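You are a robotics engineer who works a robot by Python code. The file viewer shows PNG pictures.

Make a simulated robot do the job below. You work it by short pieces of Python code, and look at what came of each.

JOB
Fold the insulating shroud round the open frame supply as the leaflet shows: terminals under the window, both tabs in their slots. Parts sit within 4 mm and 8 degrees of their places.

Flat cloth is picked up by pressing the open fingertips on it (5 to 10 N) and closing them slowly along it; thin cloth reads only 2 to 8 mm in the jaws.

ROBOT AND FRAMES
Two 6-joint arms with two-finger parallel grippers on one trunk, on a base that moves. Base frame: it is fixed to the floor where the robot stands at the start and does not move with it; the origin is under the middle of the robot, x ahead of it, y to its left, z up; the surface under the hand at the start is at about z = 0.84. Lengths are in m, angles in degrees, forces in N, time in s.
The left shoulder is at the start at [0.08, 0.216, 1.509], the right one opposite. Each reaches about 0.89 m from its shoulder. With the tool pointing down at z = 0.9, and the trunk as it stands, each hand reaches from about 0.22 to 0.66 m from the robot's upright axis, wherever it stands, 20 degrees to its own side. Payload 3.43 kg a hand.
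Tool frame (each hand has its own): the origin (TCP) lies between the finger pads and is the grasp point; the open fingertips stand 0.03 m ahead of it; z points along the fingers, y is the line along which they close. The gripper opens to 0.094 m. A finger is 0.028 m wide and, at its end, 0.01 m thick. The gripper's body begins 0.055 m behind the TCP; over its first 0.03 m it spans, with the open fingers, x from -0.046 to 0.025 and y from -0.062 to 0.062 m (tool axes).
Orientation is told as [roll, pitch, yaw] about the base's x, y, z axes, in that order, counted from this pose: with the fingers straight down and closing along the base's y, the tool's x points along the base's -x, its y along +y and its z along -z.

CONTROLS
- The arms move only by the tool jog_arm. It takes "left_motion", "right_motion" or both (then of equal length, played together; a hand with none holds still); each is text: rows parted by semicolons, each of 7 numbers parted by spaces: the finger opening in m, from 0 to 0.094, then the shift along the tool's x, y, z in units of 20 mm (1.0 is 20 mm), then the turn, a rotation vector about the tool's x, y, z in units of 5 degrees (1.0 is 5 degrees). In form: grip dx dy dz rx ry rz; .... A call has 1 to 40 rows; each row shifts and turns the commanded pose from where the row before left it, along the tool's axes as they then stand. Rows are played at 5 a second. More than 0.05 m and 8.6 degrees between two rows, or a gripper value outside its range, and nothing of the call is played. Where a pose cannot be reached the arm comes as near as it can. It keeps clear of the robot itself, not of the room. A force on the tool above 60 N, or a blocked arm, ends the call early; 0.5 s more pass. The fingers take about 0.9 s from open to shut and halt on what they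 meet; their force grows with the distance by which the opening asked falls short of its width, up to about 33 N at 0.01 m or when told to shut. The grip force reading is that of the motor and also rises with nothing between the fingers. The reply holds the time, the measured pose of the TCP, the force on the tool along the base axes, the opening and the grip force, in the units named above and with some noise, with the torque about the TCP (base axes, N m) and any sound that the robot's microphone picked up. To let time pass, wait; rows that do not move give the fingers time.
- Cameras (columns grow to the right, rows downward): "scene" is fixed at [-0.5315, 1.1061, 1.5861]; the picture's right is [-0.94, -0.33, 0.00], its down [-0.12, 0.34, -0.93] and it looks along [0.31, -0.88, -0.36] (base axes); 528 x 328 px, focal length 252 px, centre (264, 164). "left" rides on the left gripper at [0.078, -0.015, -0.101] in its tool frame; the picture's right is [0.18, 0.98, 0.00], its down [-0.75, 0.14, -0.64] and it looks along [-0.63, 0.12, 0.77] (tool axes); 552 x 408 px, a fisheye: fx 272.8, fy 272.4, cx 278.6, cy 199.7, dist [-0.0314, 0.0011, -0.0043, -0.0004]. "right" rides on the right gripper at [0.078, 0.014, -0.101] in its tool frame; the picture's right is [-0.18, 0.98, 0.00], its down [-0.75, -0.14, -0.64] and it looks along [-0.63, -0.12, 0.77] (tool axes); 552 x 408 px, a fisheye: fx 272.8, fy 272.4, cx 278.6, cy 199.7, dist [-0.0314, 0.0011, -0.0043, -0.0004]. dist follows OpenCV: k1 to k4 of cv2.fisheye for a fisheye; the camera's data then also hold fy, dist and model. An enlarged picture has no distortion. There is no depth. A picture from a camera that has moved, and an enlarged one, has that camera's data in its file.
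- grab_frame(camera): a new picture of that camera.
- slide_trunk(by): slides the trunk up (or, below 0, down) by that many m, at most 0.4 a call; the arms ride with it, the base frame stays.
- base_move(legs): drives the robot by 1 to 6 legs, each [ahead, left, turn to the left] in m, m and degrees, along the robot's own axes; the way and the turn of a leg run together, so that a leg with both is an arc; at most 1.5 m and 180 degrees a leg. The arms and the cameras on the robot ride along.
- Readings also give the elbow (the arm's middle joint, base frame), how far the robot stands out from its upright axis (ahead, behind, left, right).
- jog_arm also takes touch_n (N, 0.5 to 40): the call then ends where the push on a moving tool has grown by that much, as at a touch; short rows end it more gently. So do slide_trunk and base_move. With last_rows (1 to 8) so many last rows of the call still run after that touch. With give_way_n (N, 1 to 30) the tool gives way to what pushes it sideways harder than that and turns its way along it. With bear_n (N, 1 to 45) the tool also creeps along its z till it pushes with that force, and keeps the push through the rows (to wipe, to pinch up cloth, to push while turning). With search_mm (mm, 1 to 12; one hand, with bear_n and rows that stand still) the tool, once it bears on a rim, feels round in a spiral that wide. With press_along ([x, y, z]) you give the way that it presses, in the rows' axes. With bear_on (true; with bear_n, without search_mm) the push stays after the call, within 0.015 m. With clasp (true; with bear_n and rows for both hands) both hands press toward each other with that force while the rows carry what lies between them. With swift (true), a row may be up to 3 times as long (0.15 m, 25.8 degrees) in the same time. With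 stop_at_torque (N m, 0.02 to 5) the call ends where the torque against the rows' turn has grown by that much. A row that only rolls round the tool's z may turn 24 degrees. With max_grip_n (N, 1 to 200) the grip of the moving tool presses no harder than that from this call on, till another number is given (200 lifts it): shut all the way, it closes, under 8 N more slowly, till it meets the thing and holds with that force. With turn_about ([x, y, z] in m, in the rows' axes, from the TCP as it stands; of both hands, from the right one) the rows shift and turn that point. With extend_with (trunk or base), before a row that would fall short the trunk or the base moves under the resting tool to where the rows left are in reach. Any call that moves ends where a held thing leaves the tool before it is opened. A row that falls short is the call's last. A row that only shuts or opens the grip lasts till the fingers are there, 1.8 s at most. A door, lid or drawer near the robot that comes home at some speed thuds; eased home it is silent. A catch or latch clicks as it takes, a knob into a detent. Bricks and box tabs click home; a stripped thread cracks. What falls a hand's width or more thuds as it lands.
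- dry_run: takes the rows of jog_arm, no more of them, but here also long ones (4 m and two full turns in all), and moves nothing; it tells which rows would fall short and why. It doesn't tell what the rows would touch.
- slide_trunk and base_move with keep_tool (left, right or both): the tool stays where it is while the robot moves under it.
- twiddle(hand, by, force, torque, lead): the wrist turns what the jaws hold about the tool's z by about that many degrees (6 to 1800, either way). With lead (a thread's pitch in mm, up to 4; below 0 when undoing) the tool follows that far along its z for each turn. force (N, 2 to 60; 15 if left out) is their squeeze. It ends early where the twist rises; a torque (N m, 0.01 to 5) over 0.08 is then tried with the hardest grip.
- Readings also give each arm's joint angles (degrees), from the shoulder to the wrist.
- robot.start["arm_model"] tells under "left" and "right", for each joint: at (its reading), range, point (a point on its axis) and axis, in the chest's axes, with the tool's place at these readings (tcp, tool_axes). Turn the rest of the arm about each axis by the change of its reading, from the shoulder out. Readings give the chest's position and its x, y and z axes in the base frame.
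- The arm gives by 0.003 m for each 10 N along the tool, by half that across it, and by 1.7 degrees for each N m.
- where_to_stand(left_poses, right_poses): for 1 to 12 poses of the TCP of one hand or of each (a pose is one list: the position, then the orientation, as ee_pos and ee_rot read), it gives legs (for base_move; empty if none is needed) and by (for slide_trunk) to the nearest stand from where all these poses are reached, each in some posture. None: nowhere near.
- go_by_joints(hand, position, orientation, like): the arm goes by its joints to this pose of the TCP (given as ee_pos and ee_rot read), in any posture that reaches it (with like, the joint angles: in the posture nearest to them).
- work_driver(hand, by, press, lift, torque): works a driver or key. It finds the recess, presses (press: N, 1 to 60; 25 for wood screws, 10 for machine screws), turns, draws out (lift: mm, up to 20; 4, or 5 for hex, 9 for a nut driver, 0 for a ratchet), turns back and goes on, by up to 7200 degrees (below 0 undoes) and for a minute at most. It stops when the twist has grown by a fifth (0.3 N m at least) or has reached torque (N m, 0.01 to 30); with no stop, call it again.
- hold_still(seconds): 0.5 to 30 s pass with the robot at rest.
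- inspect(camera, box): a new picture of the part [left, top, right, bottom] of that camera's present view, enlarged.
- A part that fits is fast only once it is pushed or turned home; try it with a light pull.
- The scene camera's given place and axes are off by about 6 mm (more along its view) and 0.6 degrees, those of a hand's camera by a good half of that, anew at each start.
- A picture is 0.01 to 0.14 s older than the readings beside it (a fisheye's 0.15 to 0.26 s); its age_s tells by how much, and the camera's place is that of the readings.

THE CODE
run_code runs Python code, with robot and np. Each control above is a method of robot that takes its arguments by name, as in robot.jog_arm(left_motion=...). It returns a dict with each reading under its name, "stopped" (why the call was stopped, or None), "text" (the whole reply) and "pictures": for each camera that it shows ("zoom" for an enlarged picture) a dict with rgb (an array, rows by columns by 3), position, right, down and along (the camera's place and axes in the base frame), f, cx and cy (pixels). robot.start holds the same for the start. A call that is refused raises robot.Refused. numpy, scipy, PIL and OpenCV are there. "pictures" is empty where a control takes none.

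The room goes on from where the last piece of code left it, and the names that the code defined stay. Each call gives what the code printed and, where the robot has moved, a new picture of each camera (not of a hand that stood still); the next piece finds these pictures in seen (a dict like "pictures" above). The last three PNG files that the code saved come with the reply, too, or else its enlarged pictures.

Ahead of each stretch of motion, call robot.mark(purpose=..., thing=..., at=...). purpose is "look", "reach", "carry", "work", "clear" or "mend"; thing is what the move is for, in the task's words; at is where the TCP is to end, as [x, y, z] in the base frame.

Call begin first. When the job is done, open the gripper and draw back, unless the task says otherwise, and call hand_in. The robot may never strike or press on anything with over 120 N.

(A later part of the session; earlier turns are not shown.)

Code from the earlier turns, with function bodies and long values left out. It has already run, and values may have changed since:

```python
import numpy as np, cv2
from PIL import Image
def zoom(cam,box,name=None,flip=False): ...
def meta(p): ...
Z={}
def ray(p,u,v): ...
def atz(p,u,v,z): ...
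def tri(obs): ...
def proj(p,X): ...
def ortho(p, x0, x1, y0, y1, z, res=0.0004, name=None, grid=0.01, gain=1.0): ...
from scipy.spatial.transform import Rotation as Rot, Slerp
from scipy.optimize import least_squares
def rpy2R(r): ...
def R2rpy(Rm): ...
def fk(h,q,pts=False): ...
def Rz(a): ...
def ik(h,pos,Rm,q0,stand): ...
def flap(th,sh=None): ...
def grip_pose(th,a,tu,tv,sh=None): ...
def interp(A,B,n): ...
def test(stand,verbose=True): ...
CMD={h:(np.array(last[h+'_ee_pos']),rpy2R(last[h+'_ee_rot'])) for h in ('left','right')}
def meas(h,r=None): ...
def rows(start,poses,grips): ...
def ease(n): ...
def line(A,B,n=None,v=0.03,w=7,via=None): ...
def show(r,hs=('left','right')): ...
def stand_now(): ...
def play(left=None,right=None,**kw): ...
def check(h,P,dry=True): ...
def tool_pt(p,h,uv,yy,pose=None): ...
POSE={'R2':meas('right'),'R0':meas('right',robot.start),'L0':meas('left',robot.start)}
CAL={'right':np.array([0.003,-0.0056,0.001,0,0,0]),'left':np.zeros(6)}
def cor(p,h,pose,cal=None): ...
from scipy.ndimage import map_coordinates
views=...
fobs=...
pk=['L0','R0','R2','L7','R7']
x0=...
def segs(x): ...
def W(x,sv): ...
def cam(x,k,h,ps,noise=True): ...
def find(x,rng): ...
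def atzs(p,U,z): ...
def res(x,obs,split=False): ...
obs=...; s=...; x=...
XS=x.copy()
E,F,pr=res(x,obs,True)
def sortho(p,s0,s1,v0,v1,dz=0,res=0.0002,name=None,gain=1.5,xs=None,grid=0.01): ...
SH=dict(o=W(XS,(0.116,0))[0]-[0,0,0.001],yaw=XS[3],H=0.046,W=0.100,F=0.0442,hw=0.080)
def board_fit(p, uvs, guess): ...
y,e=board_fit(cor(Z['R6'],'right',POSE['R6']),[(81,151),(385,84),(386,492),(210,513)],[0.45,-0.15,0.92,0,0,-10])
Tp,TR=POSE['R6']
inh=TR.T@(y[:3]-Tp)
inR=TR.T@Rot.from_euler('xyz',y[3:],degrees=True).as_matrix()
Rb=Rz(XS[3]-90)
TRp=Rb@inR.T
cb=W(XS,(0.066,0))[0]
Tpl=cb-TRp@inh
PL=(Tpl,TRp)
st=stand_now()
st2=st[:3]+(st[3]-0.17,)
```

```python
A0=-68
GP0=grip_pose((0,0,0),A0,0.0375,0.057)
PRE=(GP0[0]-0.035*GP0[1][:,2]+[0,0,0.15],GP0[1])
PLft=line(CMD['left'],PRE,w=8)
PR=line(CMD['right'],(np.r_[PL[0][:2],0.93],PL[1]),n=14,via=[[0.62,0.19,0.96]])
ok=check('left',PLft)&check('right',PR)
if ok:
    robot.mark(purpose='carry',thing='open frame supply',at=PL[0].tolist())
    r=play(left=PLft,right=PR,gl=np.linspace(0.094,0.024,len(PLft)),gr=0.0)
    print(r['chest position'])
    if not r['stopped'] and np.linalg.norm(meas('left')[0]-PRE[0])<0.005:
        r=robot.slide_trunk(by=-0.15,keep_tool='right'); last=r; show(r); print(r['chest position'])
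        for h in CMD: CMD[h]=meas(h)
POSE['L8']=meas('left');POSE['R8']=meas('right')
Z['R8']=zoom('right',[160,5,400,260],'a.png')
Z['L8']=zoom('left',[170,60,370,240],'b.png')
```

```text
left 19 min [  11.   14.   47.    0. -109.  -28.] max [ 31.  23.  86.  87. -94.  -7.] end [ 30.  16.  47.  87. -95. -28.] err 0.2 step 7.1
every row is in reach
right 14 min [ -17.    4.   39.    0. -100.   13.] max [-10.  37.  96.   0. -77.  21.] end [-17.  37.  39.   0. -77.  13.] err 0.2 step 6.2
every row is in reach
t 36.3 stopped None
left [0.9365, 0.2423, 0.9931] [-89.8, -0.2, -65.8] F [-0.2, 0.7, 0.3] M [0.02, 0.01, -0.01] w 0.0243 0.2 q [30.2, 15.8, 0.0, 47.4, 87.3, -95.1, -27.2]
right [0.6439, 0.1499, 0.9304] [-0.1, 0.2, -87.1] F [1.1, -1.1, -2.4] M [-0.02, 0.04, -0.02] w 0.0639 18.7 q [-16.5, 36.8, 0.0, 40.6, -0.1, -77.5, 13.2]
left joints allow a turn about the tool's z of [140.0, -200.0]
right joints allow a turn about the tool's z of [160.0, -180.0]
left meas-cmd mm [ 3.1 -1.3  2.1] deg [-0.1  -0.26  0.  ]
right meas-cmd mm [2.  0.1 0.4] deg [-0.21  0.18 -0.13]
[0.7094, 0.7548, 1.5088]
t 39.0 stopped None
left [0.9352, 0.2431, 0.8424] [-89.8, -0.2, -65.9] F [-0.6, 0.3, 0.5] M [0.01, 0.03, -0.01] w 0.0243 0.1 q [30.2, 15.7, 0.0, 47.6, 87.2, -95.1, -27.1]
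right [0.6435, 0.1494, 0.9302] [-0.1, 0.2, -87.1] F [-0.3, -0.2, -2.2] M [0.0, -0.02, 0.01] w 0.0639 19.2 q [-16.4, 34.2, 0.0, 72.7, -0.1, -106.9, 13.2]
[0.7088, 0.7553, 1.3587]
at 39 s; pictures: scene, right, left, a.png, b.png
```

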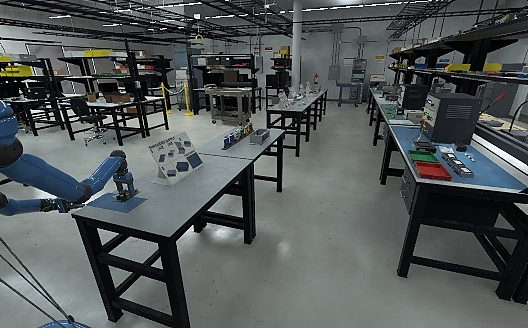

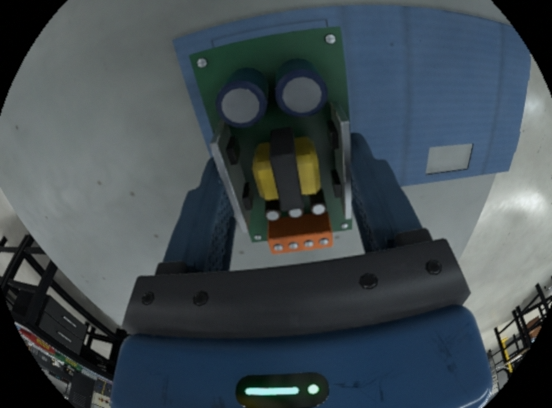

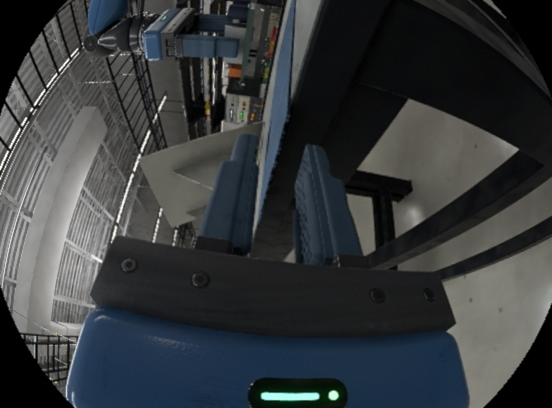

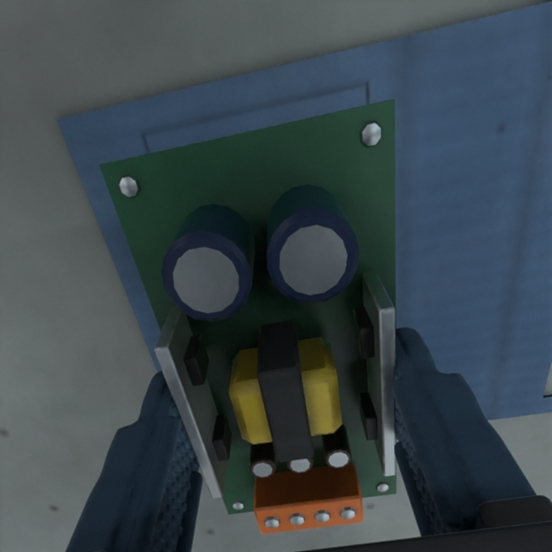

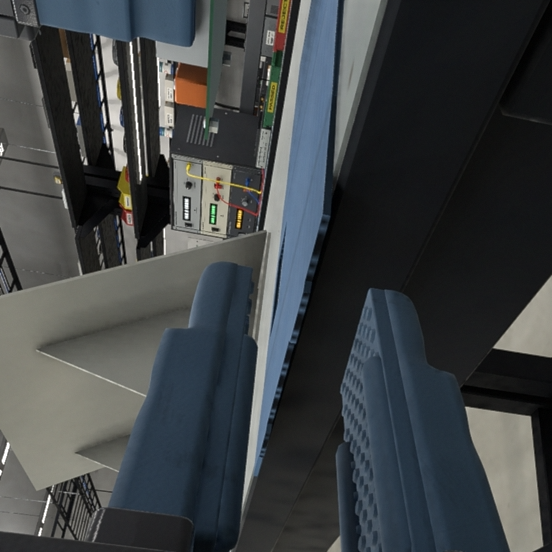

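```python
def toS(P,xs=None):
    xs=XS if xs is None else xs
    return (np.array(P)-xs[:3])@Rz(xs[3])
p=cor(Z['R8'],'right',POSE['R8'])
print([toS(atz(p,u,v,XS[2])) for u,v in [(58,118),(143,134),(367,81)]])
y,e=board_fit(p,[(101,165),(394,99),(396,493),(226,514)],[0.64,0.15,0.89,0,0,-88]); print(y,e,toS(y[:3]))
pl=cor(Z['L8'],'left',POSE['L8']); print(proj(pl,W(XS,[(0.3062,0.08),(0.3062,-0.08),(0.2,0.08)])),proj(pl,W(XS,[(0.3062,0.08)])-[0,0,0.002]))
off=W(XS,(0.0662,0))[0]-y[:3]; off[2]=0; print(off)
if np.linalg.norm(off)<0.005:
    T=(np.r_[CMD['right'][0][:2]+off[:2],0.892],Rz(XS[3]-90-y[5])@CMD['right'][1])
    r=play(right=line(CMD['right'],T,n=4),gr=0.0)
    POSE['R9']=meas('right'); Z['R9']=zoom('right',[160,5,400,260],'a.png')
    zoom('left',[225,5,305,95],'b.png')
```

```text
[array([-0.0002,  0.0795,  0.    ]), array([0.0269, 0.0699, 0.    ]), array([0.1046, 0.0705, 0.    ])]
[  0.6416   0.1492   0.8942  -0.4573  -0.2587 -87.9102] [-0.5 -0.9 -0.1  0.7 -0.7  0.2  1.7  0.2] [ 0.0646 -0.0018  0.0522]
[[319.4206 209.873 ]
 [251.4681 474.0791]
 [338.8296 -30.6152]] [[327.6977 211.4022]]
[0.0015 0.0018 0.    ]
t 40.2 stopped None
right [0.6453, 0.152, 0.8912] [-0.1, 0.2, -87.1] F [-0.3, -0.6, -2.1] M [0.0, 0.02, 0.0] w 0.0639 19.0 q [-16.7, 32.9, 0.0, 67.8, -0.1, -100.8, 13.4]
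right joints allow a turn about the tool's z of [160.0, -180.0]
left meas-cmd mm [-0.1  0.1 -0.2] deg [0. 0. 0.]
right meas-cmd mm [ 0.3  0.8 -0.8] deg [ 0.    0.   -0.11]
at 40 s; pictures: scene, right, a.png, b.png
```

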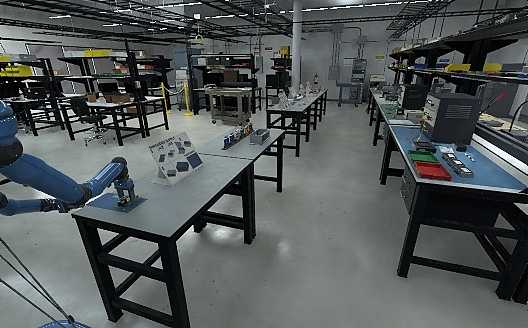

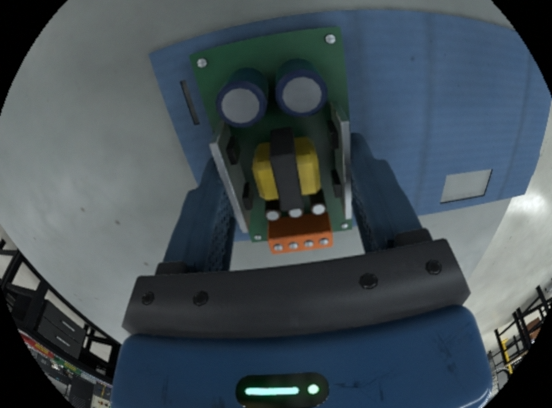

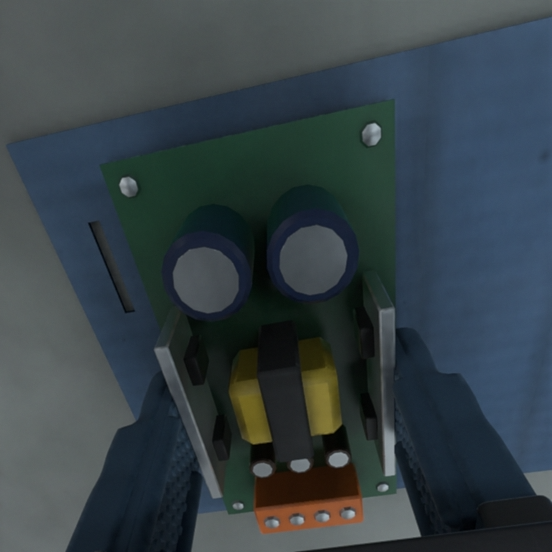

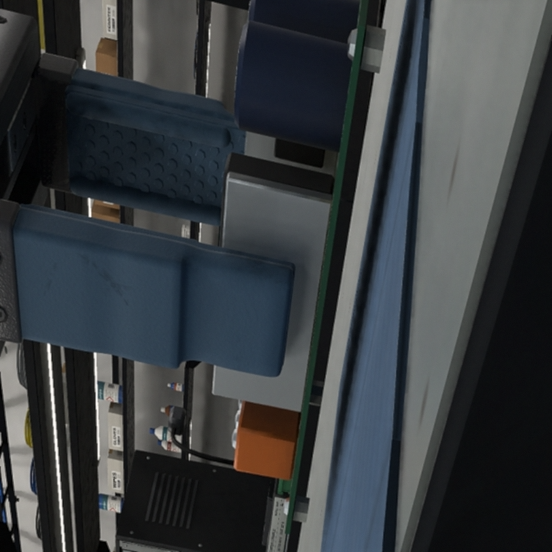

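```python
p=cor(Z['R9'],'right',POSE['R9'])
c=toS(atz(p,7,146,XS[2])); print(c,[toS(atz(p,u,v,XS[2])) for u,v in [(88,223),(134,311)]])
y,e=board_fit(p,[(101,165),(394,99),(396,493),(226,514)],[0.64,0.15,0.86,0,0,-88]); b=toS(y[:3]); print(y,b)
off=np.array([0.066,0,0])-(b-(c-[0,0.08,0])); off[2]=0; print(off)
T=(CMD['right'][0]+Rz(XS[3])@off+[0,0,-0.0065],CMD['right'][1])
Tm=(T[0]+[0,0,0.003],T[1])
r=play(right=[Tm,T,T,T],gr=0.0,touch_n=5)
```

```text
[0.0015 0.0792 0.    ] [array([0.0151, 0.0566, 0.    ]), array([0.0185, 0.0271, 0.    ])]
[  0.6446   0.1527   0.8542  -0.4618  -0.3576 -87.7147] [0.0677 0.0016 0.0122]
[-0.0003 -0.0024  0.    ]
t 41.2 stopped None
right [0.6453, 0.1485, 0.8858] [0.0, 0.2, -87.1] F [-0.5, 0.4, -1.3] M [0.03, -0.04, 0.01] w 0.0639 19.4 q [-16.6, 33.3, 0.0, 65.9, 0.1, -99.4, 13.3]
left_mean force [-0.26, -0.34, 0.45]
right_mean force [0.04, -0.59, -1.2]
right joints allow a turn about the tool's z of [160.0, -180.0]
left meas-cmd mm [ 0.   0.4 -0.2] deg [0. 0. 0.]
right meas-cmd mm [ 0.5 -0.3  0.3] deg [ 0.01 -0.1  -0.11]
at 41 s; pictures: scene, right
```

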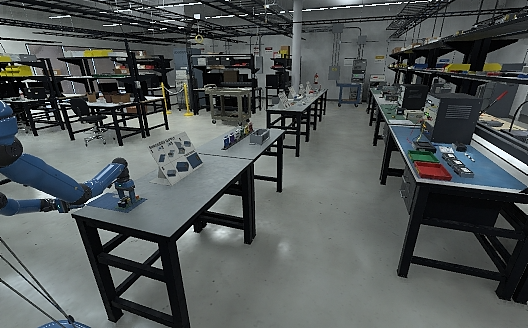

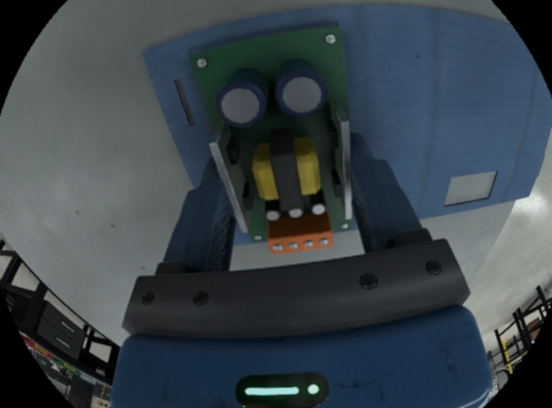

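```python
POSE['R10']=meas('right'); Z['R10']=zoom('right',[135,5,400,260],'a.png')
p=cor(Z['R10'],'right',POSE['R10'])
a=sortho(p,-0.01,0.13,-0.095,0.095,0,0.0003,None); b=sortho(p,-0.01,0.13,-0.095,0.095,0.0068,0.0003,None)
Image.fromarray(np.vstack([a,b])).save('b.png')
```

```text
at 41 s; pictures: a.png, b.png
```

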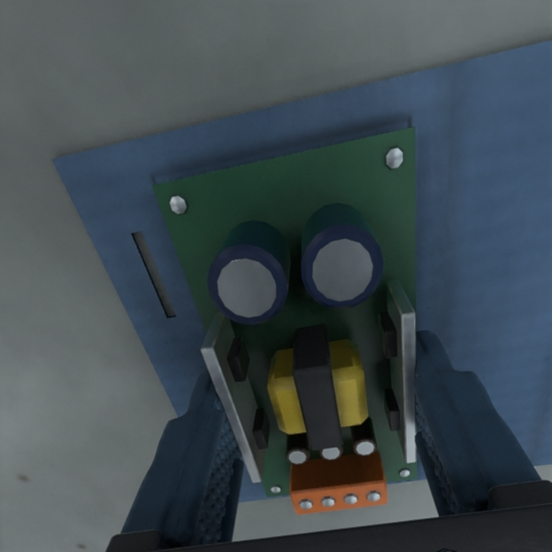

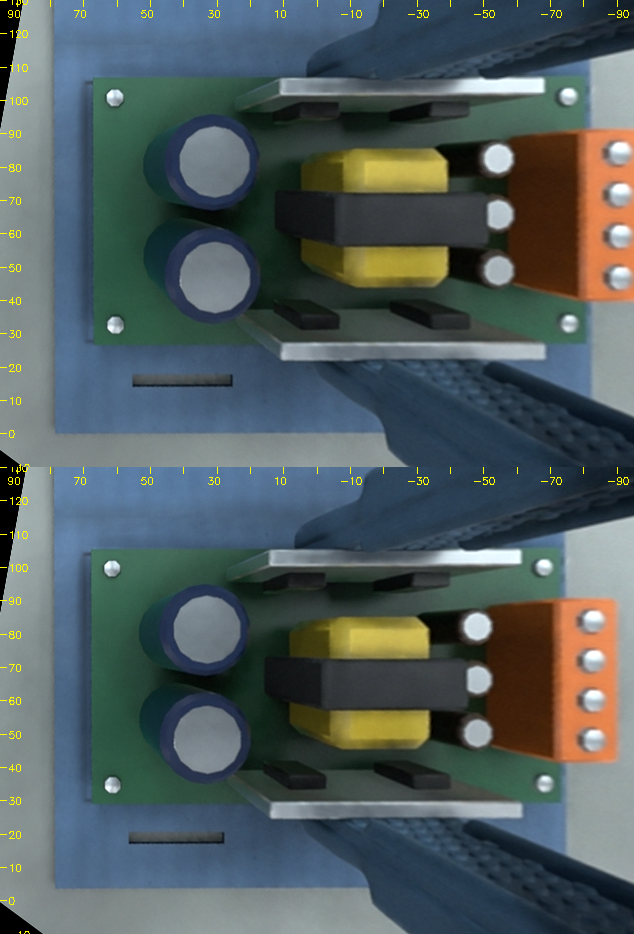

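```python
XS[2]-=0.001; XS[11]+=0.001; XS[14]+=0.001; XS[20]+=0.001
CAL['left']=XS[12:18].copy();CAL['right']=XS[18:24].copy()
SH['o']=W(XS,(0.116,0))[0]-[0,0,0.001]
TZ=0.028
RH=rpy2R([0,-30,XS[3]])
def lip_pose(s,h,v=0): return (W(XS,(s,v))[0]+[0,0,h]-RH@np.array([0.0136,0,TZ]),RH)
A=CMD['right']; UP=(A[0]+[0,0,0.034],A[1])
HOV=lip_pose(0.006,0.008)
P1=line(A,UP,n=3)
M=lip_pose(-0.004,0.045)
P2=line(UP,M,w=8.3,via=[UP[0]+[-0.01,0,0.02]])
P3=line(M,HOV,n=4)
P=[A,A]+P1+P2+P3
for p_,R_ in P[4:]:
    c=np.array([toS(p_+R_@np.array([a,b,TZ])) for a in (-.014,.014) for b in (-.05,.05)]); print(c[:,0].max().round(3),c[:,2].min().round(3),end=' | ')
if check('right',P):
    robot.mark(purpose='clear',thing='open frame supply',at=UP[0].tolist())
    r=play(right=[A],gr=0.080)
    robot.mark(purpose='reach',thing='insulating shroud',at=lip_pose(0.006,0)[0].tolist())
    r=play(right=P1+P2+P3,gr=0.080)
POSE['R11']=meas('right'); Z['R11']=zoom('right',[130,60,450,260],'a.png')
```

```text
0.118 0.05 | 0.118 0.051 | 0.118 0.051 | 0.118 0.051 | 0.118 0.052 | 0.116 0.052 | 0.114 0.053 | 0.11 0.053 | 0.104 0.052 | 0.096 0.052 | 0.086 0.051 | 0.075 0.051 | 0.064 0.049 | 0.052 0.048 | 0.042 0.047 | 0.033 0.046 | 0.026 0.045 | 0.021 0.045 | 0.02 0.045 | 0.021 0.039 | 0.025 0.026 | 0.028 0.013 | 0.03 0.008 | right 27 min [ -17.   28.   65.   -0. -105.  -90.] max [  2.  34.  81.  31. -97.  13.] end [  1.  30.  66.  30. -97. -90.] err 0.2 step 8.8
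every row is in reach
t 42.0 stopped None
right [0.6447, 0.1496, 0.8852] [0.0, 0.0, -86.6] F [-0.3, 0.2, 0.1] M [-0.02, -0.01, -0.01] w 0.0798 0.0 q [-16.6, 33.2, 0.0, 66.1, 0.1, -99.4, 12.8]
left_mean force [-0.03, -0.11, -0.07]
right_mean force [0.1, -0.07, -0.07]
right joints allow a turn about the tool's z of [160.0, -180.0]
left meas-cmd mm [-0.1  0.2 -0.2] deg [0. 0. 0.]
right meas-cmd mm [-0.1  0.8 -0.3] deg [-0.19 -0.11  0.39]
t 47.3 stopped None
right [0.5817, 0.1498, 0.8791] [0.3, -30.0, 2.3] F [0.2, -0.7, 0.3] M [0.01, -0.01, 0.01] w 0.0798 0.1 q [1.1, 30.1, 0.0, 65.4, 30.2, -96.8, -90.5]
right joints allow a turn about the tool's z of [260.0, -80.0]
left meas-cmd mm [-0.1  0.3 -0.2] deg [0. 0. 0.]
right meas-cmd mm [ 0.9  1.2 -0.9] deg [0.26 0.01 0.25]
at 47 s; pictures: scene, right, a.png
```

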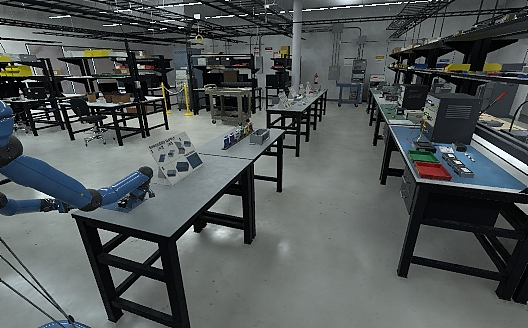

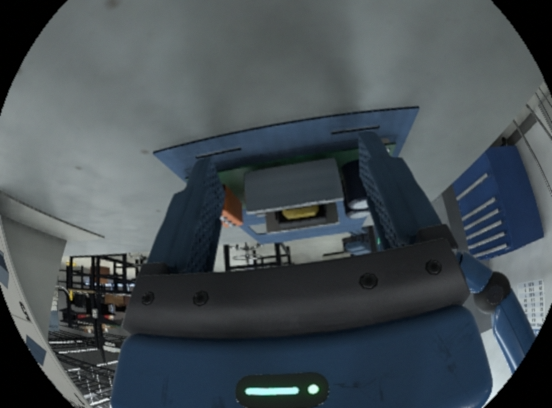

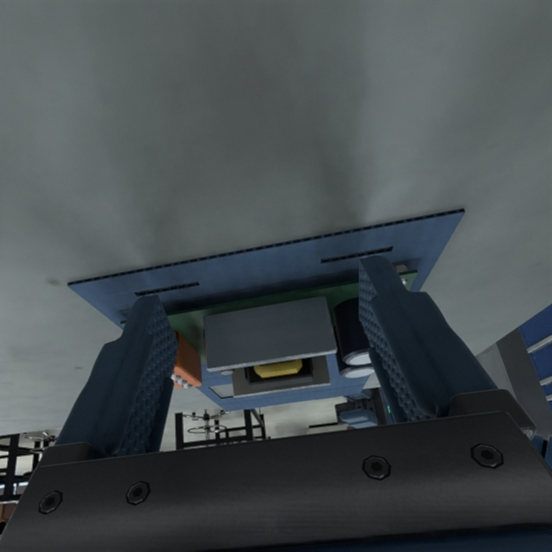

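```python
p=cor(Z['R11'],'right',POSE['R11']); print(proj(p,W(XS,[(0,.08),(0,-.08)])))
T=lip_pose(0.005,-0.0015,-0.001)
r=play(right=line(CMD['right'],T,n=4)+[T]*2,touch_n=7)
robot.mark(purpose='reach',thing='insulating shroud',at=GP0[0].tolist())
GP0=grip_pose((0,0,0),A0,0.0365,0.057)
CMD['left']=meas('left')
r=play(left=line(CMD['left'],GP0,n=6)+[GP0]*2,gl=np.r_[np.linspace(0.024,0.014,6),0.014,0.014],touch_n=4)
print(GP0[0])
POSE['L12']=meas('left'); Z['L12']=zoom('left',[220,95,340,215],'a.png')
```

```text
[[472.8981 213.9709]
 [ 58.2087 288.5684]]
t 48.8 stopped stopped in row 5 (right hand): the force on the tool changed by as much as was asked; the commanded pose now lies on the row's line, as far along as the tool got
right [0.5803, 0.147, 0.8757] [0.1, -29.9, 2.4] F [-1.0, -0.3, 1.7] M [-0.04, 0.01, 0.01] w 0.0802 0.4 q [1.1, 30.4, 0.0, 64.0, 30.1, -95.8, -91.1]
right joints allow a turn about the tool's z of [260.0, -80.0]
stopped in row 5 (right hand) the force on the tool changed by as much as was asked; the commanded pose now lies on the row's line, as far along as the tool got
left meas-cmd mm [-0.1  0.5  0. ] deg [0. 0. 0.]
right meas-cmd mm [0. 0. 0.] deg [0. 0. 0.]
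t 51.1 stopped stopped in row 7 (left hand): the force on the tool changed by as much as was asked; the commanded pose now lies on the row's line, as far along as the tool got
left [0.9049, 0.2291, 0.8402] [-89.8, -0.2, -66.0] F [0.2, 0.4, -0.3] M [0.02, -0.03, -0.02] w 0.0143 0.0 q [25.3, 15.6, 0.0, 47.1, 89.4, -90.7, -27.5]
left joints allow a turn about the tool's z of [140.0, -200.0]
stopped in row 7 (left hand) the force on the tool changed by as much as was asked; the commanded pose now lies on the row's line, as far along as the tool got
left meas-cmd mm [0. 0. 0.] deg [0. 0. 0.]
right meas-cmd mm [0.2 0.  0. ] deg [ 0.01 -0.3   0.1 ]
[0.9004 0.2292 0.84  ]
at 51 s; pictures: scene, right, left, a.png
```

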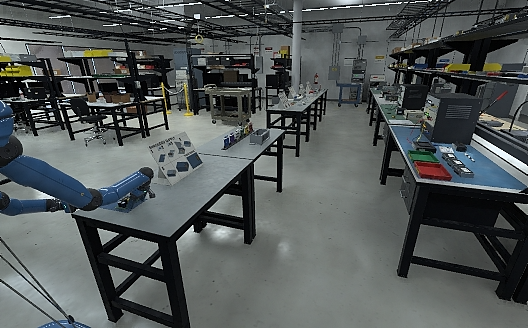

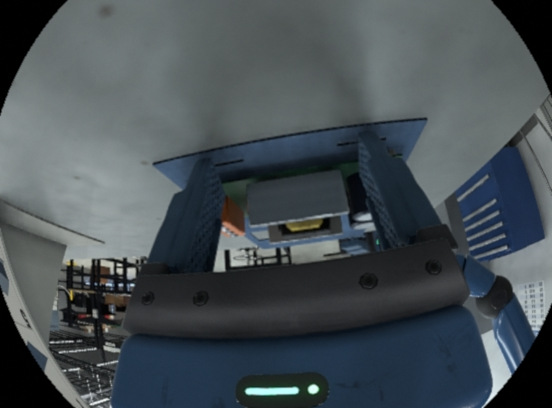

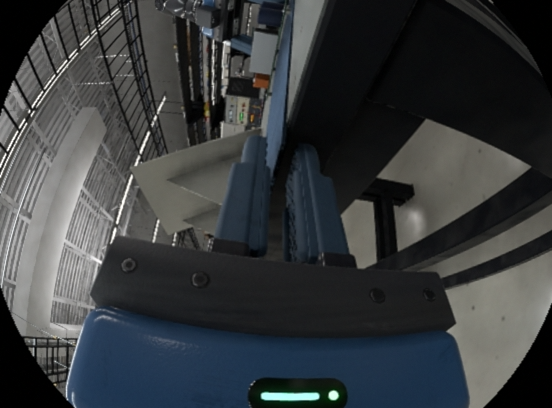

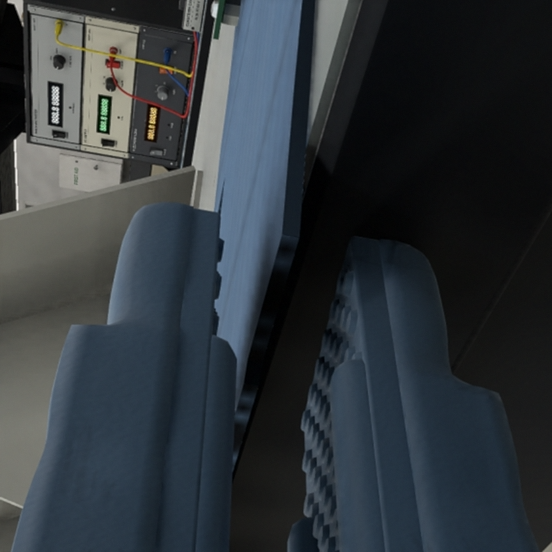

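```python
robot.mark(purpose='work',thing='insulating shroud',at=CMD['right'][0].tolist())
r=play(right=[CMD['right']]*4,bear_n=7,bear_on=True,press_along=(RH.T@np.array([0,0,-1.])).tolist())
CMD['right']=meas('right')
def gp(k,sh=None):
    # k: th1,th2,th3,a,tu,tv,offset along the inner normal
    p,Rm=grip_pose(k[:3],k[3],k[4],k[5],sh); return (p-k[6]*Rm[:,1],Rm)
from scipy.interpolate import PchipInterpolator
def kpath(K,T_,n,sh=None):
    f=PchipInterpolator(T_,np.array(K,float)); t=np.linspace(0,1,n+1)[1:]
    t=0.6*t+0.4*(0.5-0.5*np.cos(np.pi*t))
    return [gp(f(T_[0]+(T_[-1]-T_[0])*s),sh) for s in t]
K=[(0,0,0,-68,0.0412,0.057,0),(1.5,0,0,-68,0.0412,0.057,0.005),(6,0,0,-68,0.040,0.057,0.006),(12,0,0,-64,0.030,0.058,0.006),(24,0,0,-55,0.025,0.060,0.006)]
P=kpath(K,[0,1,2,3.3,5],12)
if check('left',P):
    robot.mark(purpose='work',thing='insulating shroud',at=gp((90,0,0,25,.026,.06,.006))[0].tolist())
    r=play(left=P+[P[-1]]*2,gl=0.014); show(r,['right'])
POSE['L13']=meas('left'); Z['L13']=zoom('left',[170,5,400,235],'a.png'); zoom('scene',[75,170,155,220],'b.png');
```

```text
t 52.0 stopped None
right [0.5804, 0.1468, 0.8754] [0.0, -30.2, 2.5] F [0.0, 0.1, 7.6] M [0.02, -0.05, 0.02] w 0.0795 0.0 q [1.2, 30.6, 0.0, 63.5, 30.2, -95.6, -91.3]
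left_mean force [0.05, -0.18, -0.1]
right_mean force [0.45, 0.72, 4.87]
right_still pressing with 7
right joints allow a turn about the tool's z of [260.0, -80.0]
left meas-cmd mm [0.7 0.2 0.5] deg [0. 0. 0.]
right meas-cmd mm [ 0.1 -0.2 -0.3] deg [-0.07 -0.3   0.05]
left 12 min [ 16.  -4.  47.  67. -91. -28.] max [ 25.  16. 101.  90. -70.   0.] end [ 16.  -4. 101.  67. -70.   0.] err 0.2 step 6.1
every row is in reach
t 54.9 stopped None
left [0.8658, 0.2387, 0.9261] [-69.9, -13.3, -55.2] F [0.7, -0.4, -0.3] M [0.01, -0.01, -0.01] w 0.0144 0.5 q [16.7, -4.8, 0.0, 101.5, 66.6, -70.6, 0.7]
left_mean force [0.87, -0.37, -0.75]
right_mean force [0.11, 0.95, 6.41]
right_still pressing with 7
left joints allow a turn about the tool's z of [170.0, -170.0]
left meas-cmd mm [-0.2  1.8  1.1] deg [0.19 0.06 0.01]
right meas-cmd mm [0. 0. 0.] deg [0. 0. 0.]
t 54.9 stopped None
right [0.5804, 0.1468, 0.8754] [0.0, -30.2, 2.5] F [-0.2, 1.0, 6.4] M [-0.02, -0.03, 0.05] w 0.0795 0.1 q [1.2, 30.6, 0.0, 63.5, 30.2, -95.7, -91.3]
left_mean force [0.87, -0.37, -0.75]
right_mean force [0.11, 0.95, 6.41]
right_still pressing with 7
left joints allow a turn about the tool's z of [170.0, -170.0]
at 55 s; pictures: scene, left, a.png, b.png
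```

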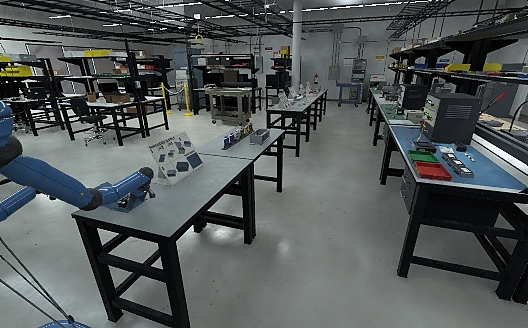

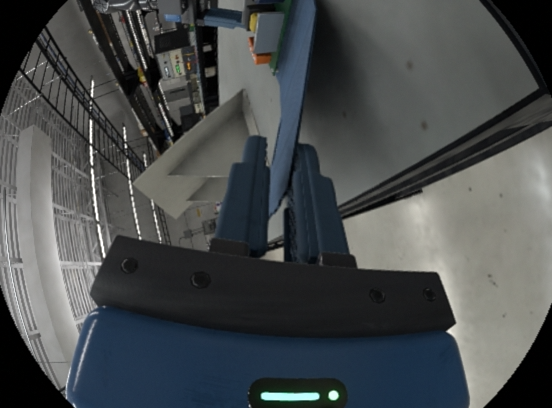

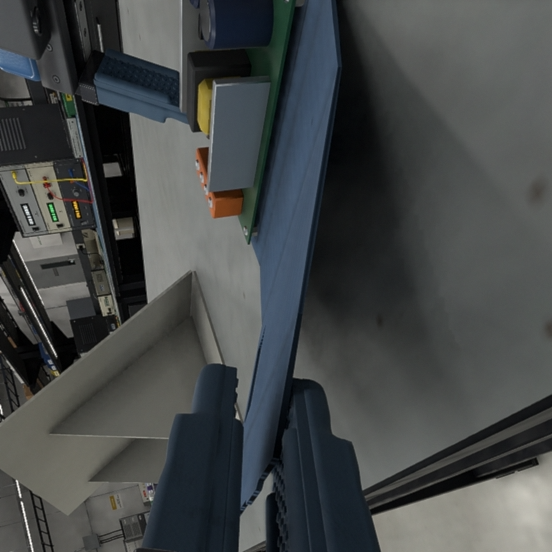

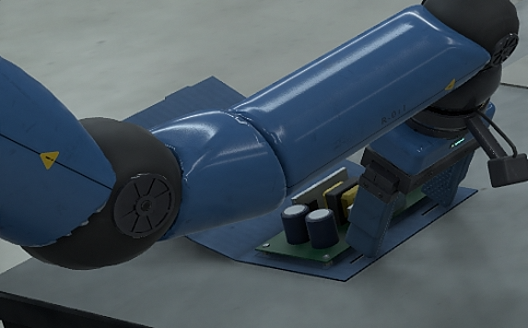

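```python
def side(p,name,v=0.08,s0=-0.04,s1=0.33,z0=-0.02,z1=0.22,res=0.0004,gain=1.5):
    # rectified view of the plane of the sheet's side edge: right = +s, up = +z
    ss=np.arange(s0,s1,res); zz=np.arange(z1,z0,-res); Zg,Sg=np.meshgrid(zz,ss,indexing='ij')
    Pw=XS[:3]+np.stack([Sg.ravel(),np.full(Sg.size,v),Zg.ravel()],1)@Rz(XS[3]).T
    out=np.zeros(Sg.shape+(3,),np.uint8)
    for q in (p if isinstance(p,list) else [p]):
        uv=proj(q,Pw).reshape(len(zz),len(ss),2).astype(np.float32)
        im=cv2.remap(np.ascontiguousarray(q['rgb']),uv[...,0],uv[...,1],cv2.INTER_CUBIC)
        m=(uv[...,0]>1)&(uv[...,1]>1)&(uv[...,0]<q['rgb'].shape[1]-2)&(uv[...,1]<q['rgb'].shape[0]-2)&(((Pw-q['position'])@q['along']).reshape(Sg.shape)>0)
        out[m]=im[m]
    im=np.clip(out*gain,0,255).astype(np.uint8)
    st=0.02 if res>0.00025 else 0.01
    for s in np.arange(np.ceil(s0/st)*st,s1,st):
        c=int(round((s-s0)/res)); cv2.putText(im,'%d'%round(s*1000),(c-10,12),0,0.35,(255,255,0),1)
        for z in np.arange(np.ceil(z0/st)*st,z1,st):
            r_=int(round((z1-z)/res)); cv2.circle(im,(c,r_),1,(255,255,0),-1); cv2.putText(im,'%d'%round(z*1000),(2,r_+4),0,0.35,(255,255,0),1)
    if name: Image.fromarray(im).save(name)
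    return im
def cz(h,box,name=None,flip=False): return cor(zoom(h,box,name,flip),h,meas(h))
pa=cz('left',[150,0,400,60],'a.png')
side([pa,cor(Z['L13'],'left',POSE['L13'])],'b.png',z1=0.12)
pr=cz('right',[140,100,440,260],'c.png',True)
```

```text
at 55 s; pictures: a.png, b.png, c.png
```

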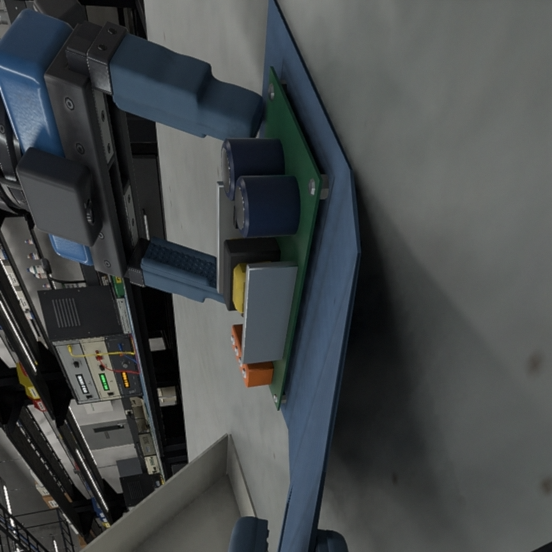

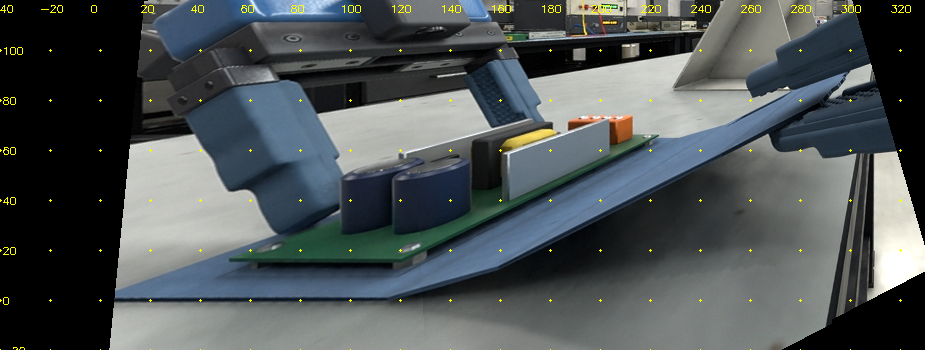

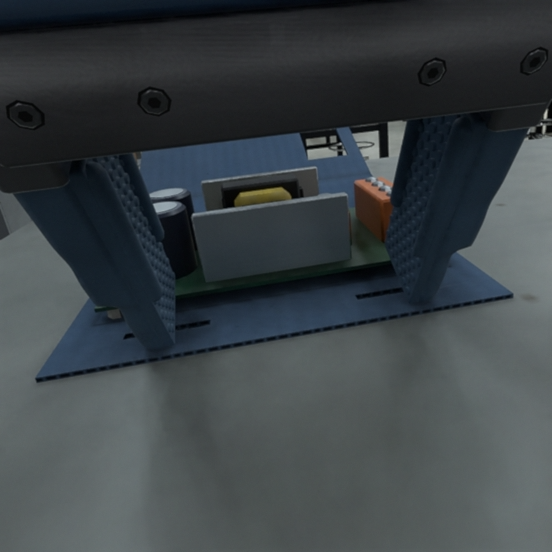

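```python
K=[(24,0,0,-55,0.025,0.060,0.006),(38,18,3,-25,0.024,0.061,0.005)]
P=kpath(K,[0,1],11)
if check('left',P):
    r=play(left=P+[P[-1]]*3,gl=0.014); show(r,['right'])
def look_side(name='a.png',**kw):
    ps=[cor(robot.grab_frame(camera='left')['pictures']['left'],'left',meas('left'))]
    ps=[cz('left',[60,0,500,200])]+ps+[cz('left',[150,0,400,60]),cz('left',[170,5,400,235],'c.png')]
    return side(ps,name,**kw)
look_side(); zoom('scene',[75,165,155,215],'b.png');
```

```text
left 11 min [-20. -14. 102. -13. -71.   1.] max [ 17.  -5. 122.  67. -40.  47.] end [-20. -14. 122. -13. -40.  47.] err 0.0 step 10.2
every row is in reach
t 57.8 stopped None
left [0.7967, 0.2448, 0.9876] [-55.5, -51.5, -39.4] F [5.3, -0.9, 3.5] M [-0.02, 0.0, 0.05] w 0.0148 0.5 q [-20.1, -14.6, 0.0, 122.4, -13.8, -39.5, 47.3]
left_mean force [3.38, -1.97, 3.63]
right_mean force [-0.24, 0.54, 7.04]
right_still pressing with 7
left joints allow a turn about the tool's z of [220.0, -120.0]
left meas-cmd mm [ 0.5 -0.4  2.4] deg [-0.64 -0.16  0.07]
right meas-cmd mm [ 0.4 -0.2  0. ] deg [-0.01  0.2   0.2 ]
t 57.8 stopped None
right [0.5808, 0.1466, 0.8754] [0.0, -30.0, 2.7] F [0.2, 0.3, 6.2] M [0.02, -0.03, 0.18] w 0.0796 0.0 q [1.2, 30.7, 0.0, 63.4, 30.1, -95.7, -91.6]
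left_mean force [3.38, -1.97, 3.63]
right_mean force [-0.24, 0.54, 7.04]
right_still pressing with 7
left joints allow a turn about the tool's z of [220.0, -120.0]
at 58 s; pictures: scene, left, c.png, a.png, b.png
```

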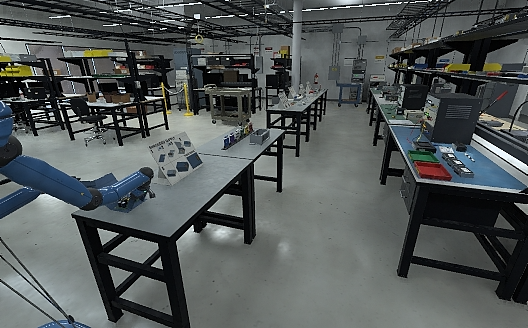

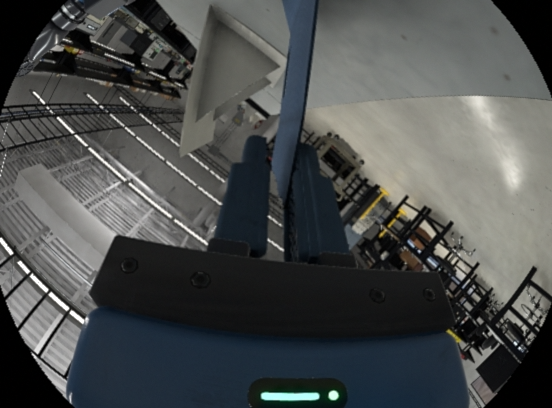

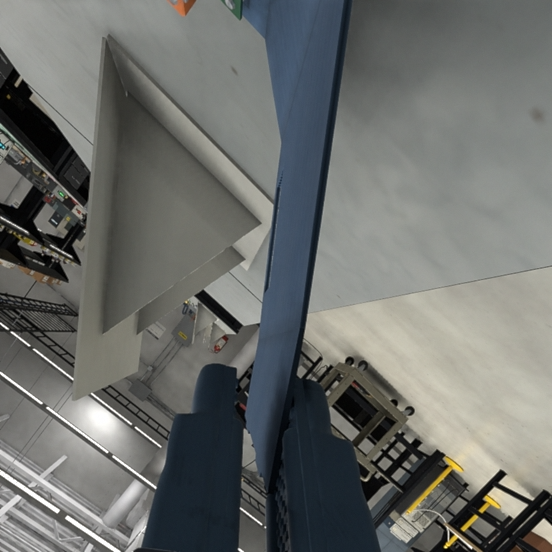

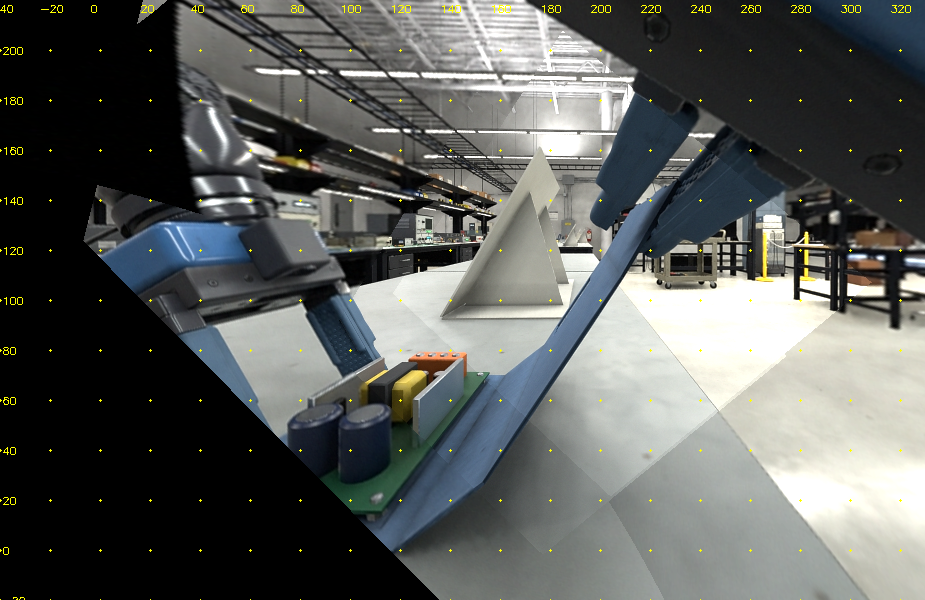

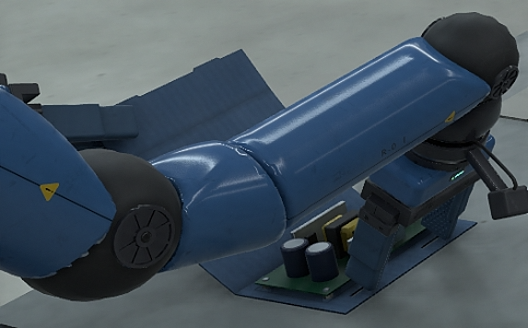

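```python
p=cz('left',[245,125,335,235]); Image.fromarray(np.clip(255*(p['rgb']/255.)**0.6,0,255).astype(np.uint8)).resize((900,900),Image.BICUBIC).save('a.png')
pr=cz('right',[140,100,440,260],'c.png',True)
r=robot.hold_still(seconds=1.0); last=r; show(r)
```

```text
t 58.8 stopped None
left [0.7966, 0.245, 0.9876] [-55.5, -51.5, -39.4] F [3.1, -1.5, 3.1] M [-0.02, -0.04, 0.08] w 0.0148 0.0 q [-20.2, -14.7, 0.0, 122.4, -13.9, -39.5, 47.4]
right [0.5807, 0.1466, 0.8754] [0.0, -30.0, 2.7] F [1.1, 1.1, 5.9] M [0.01, -0.02, 0.22] w 0.0796 0.1 q [1.2, 30.7, 0.0, 63.3, 30.2, -95.7, -91.6]
left_mean force [3.84, -1.47, 3.78]
right_mean force [-0.17, 0.14, 6.45]
right_still pressing with 7
at 59 s; pictures: scene, a.png, c.png
```

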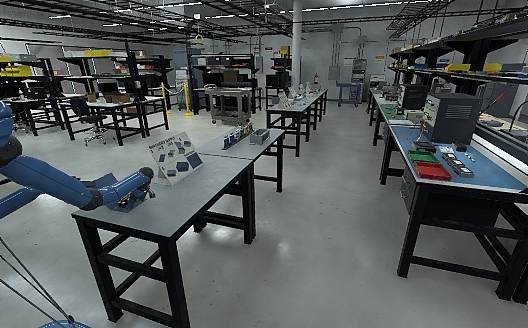

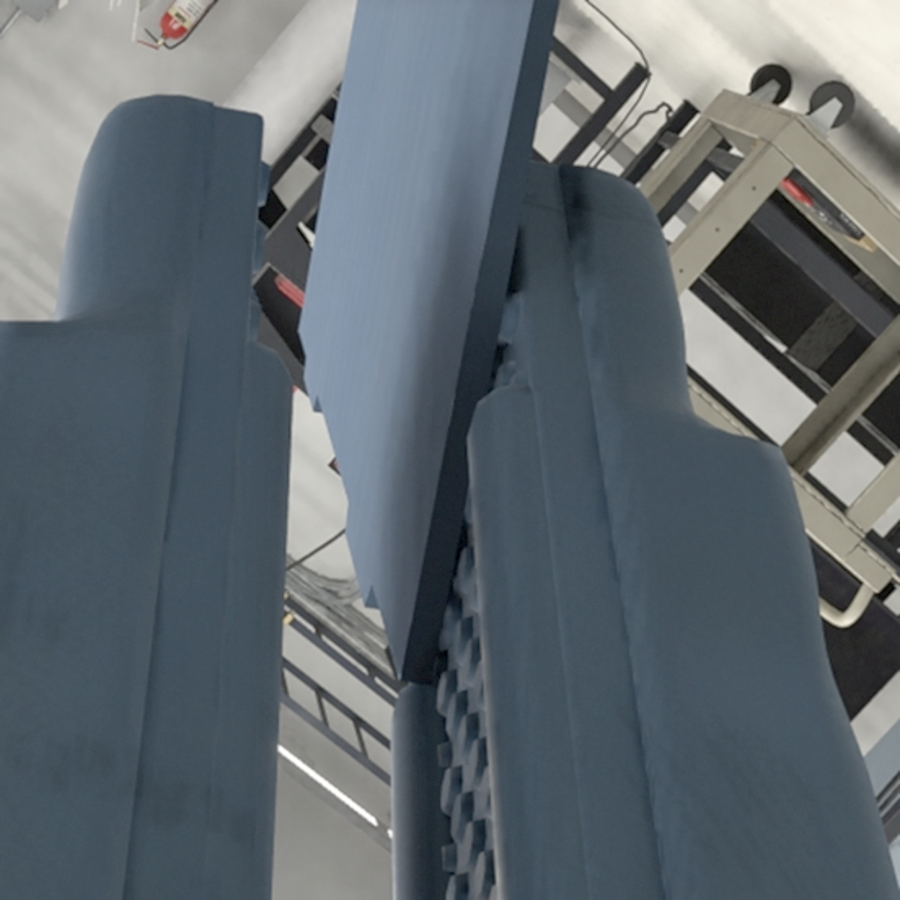

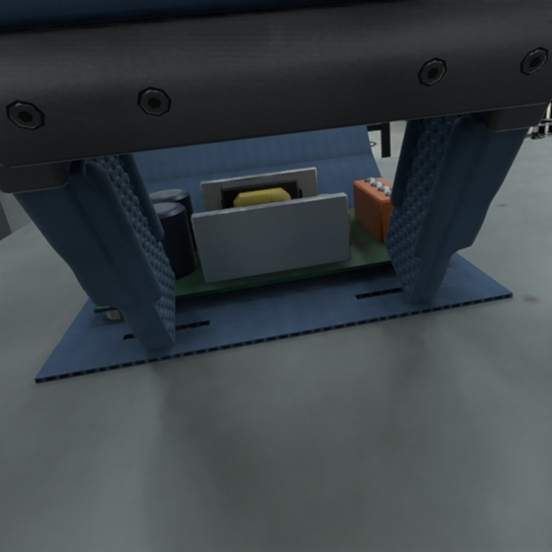

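```python
TZ=0.03
BODY=np.array([[a,b,c] for a in (-.046,.025) for b in (-.062,.062) for c in (-.055,-.085,-.115)])
def clear(P):
    out=[]
    for p_,R_ in P:
        B=p_+BODY@R_.T; B=B[(B[:,1]<0.345)&(B[:,0]<0.88)]; c=p_+R_@np.array([0.085,-0.017,-0.11])
        out.append((round(float(B[:,2].min()-0.839),3) if len(B) else None,round(float(c[2]-0.839),3)))
    print('body, camera over table',out)
K=[(38,18,3,-25,0.024,0.061,0.005),(41,18,3,-22,0.027,0.068,0.005),(58,18,3,0,0.027,0.069,0.005),(76,18,3,25,0.027,0.069,0.005)]
P=kpath(K,[0,0.14,0.57,1],20); clear(P)
if check('left',P):
    r=play(left=P+[P[-1]]*4,gl=0.014); show(r,['right'])
p=cz('left',[245,95,335,235]); Image.fromarray(np.clip(255*(p['rgb']/255.)**0.6,0,255).astype(np.uint8)).save('a.png'); Z['L15']=p
zoom('scene',[75,160,155,215],'b.png'); pr=cz('right',[140,100,440,260],'c.png',True)
```

```text
body, camera over table [(0.117, 0.129), (0.119, 0.129), (0.121, 0.129), (0.122, 0.127), (0.124, 0.124), (0.125, 0.12), (0.127, 0.115), (0.128, 0.108), (0.128, 0.101), (0.128, 0.093), (0.128, 0.085), (0.126, 0.078), (0.124, 0.071), (0.121, 0.064), (0.119, 0.058), (0.116, 0.052), (0.109, 0.046), (0.103, 0.042), (0.086, 0.038), (0.081, 0.034)]
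left 20 min [ -44.  -15.   83. -130.  -54.   47.] max [-20.  -1. 123. -14. -40. 115.] end [ -44.   -1.   83. -130.  -54.  115.] err 0.2 step 8.8
every row is in reach
t 64.5 stopped None
left [0.6866, 0.2485, 0.9987] [163.4, -64.1, 107.2] F [0.4, 0.5, 0.2] M [-0.03, -0.01, 0.01] w 0.014 0.6 q [-43.9, -1.8, 0.0, 83.4, -129.3, -53.5, 114.7]
left_mean force [0.57, 0.22, -0.05]
right_mean force [-0.53, 0.58, 7.11]
right_still pressing with 7
left joints allow a turn about the tool's z of [280.0, -50.0]
left meas-cmd mm [-0.1 -0.5  0.7] deg [ 0.05 -0.17 -0.  ]
right meas-cmd mm [-0.3 -0.1  0. ] deg [-0.1   0.2  -0.05]
t 64.5 stopped None
right [0.5801, 0.1467, 0.8754] [-0.1, -30.0, 2.5] F [-1.2, 1.0, 7.1] M [0.02, 0.02, 0.06] w 0.0797 0.1 q [1.2, 30.6, 0.0, 63.5, 30.1, -95.6, -91.4]
left_mean force [0.57, 0.22, -0.05]
right_mean force [-0.53, 0.58, 7.11]
right_still pressing with 7
left joints allow a turn about the tool's z of [280.0, -50.0]
at 64 s; pictures: scene, left, a.png, b.png, c.png
```

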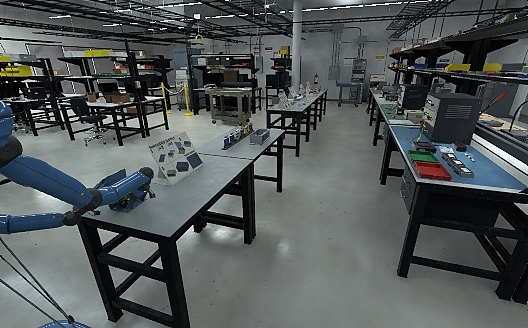

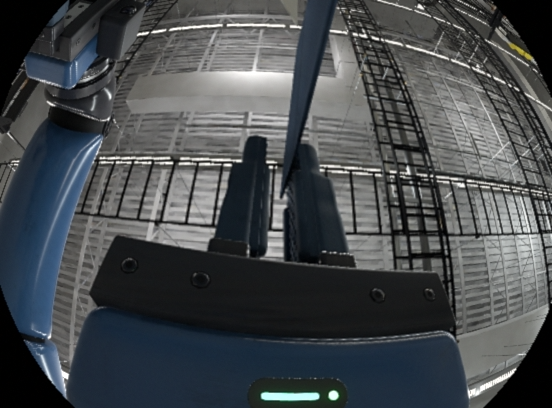

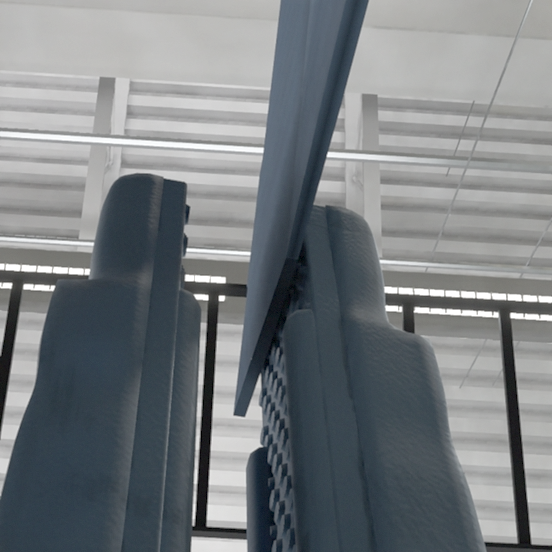

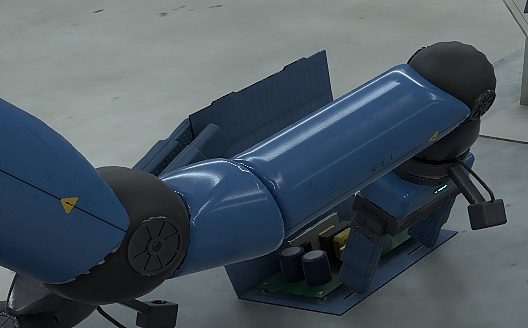

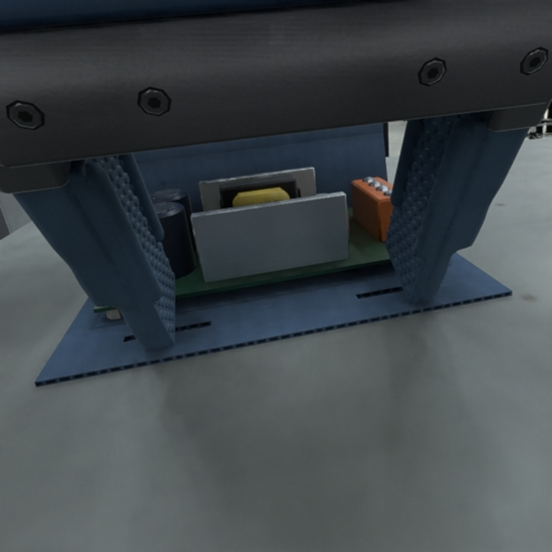

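```python
look_side('a.png',s0=-0.02,s1=0.2,z0=-0.02,z1=0.21,res=0.0003)
p=Z['L15']
for n,uv in [('end',(240,415)),('h3',(294,261)),('top',(360,0))]:
    o,d=ray(p,*uv); o=toS(o); d=d@Rz(XS[3]); X=o+d*(0.08-o[1])/d[1]; Tp,TR=meas('left'); print(n,X,TR.T@(XS[:3]+Rz(XS[3])@X-Tp))
print([toS(atz(pr,551-u,551-v,XS[2])) for u,v in [(35,381),(512,291)]])
p1=cz('right',[385,105,435,155]); p2=cz('right',[145,145,195,195])
Image.fromarray(np.clip(np.hstack([p1['rgb'],p2['rgb']])*1.6,0,255).astype(np.uint8)).save('b.png')
ps=zoom('scene',[100,170,145,210],'c.png')
```

```text
end [0.1152 0.08   0.1894] [-0.0217  0.0058  0.0274]
h3 [0.1193 0.08   0.1463] [0.0176 0.0045 0.0092]
top [0.1209 0.08   0.1075] [ 0.0526  0.0012 -0.0072]
[array([0.0008, 0.0794, 0.    ]), array([ 0.0058, -0.0811,  0.    ])]
at 64 s; pictures: a.png, b.png, c.png
```

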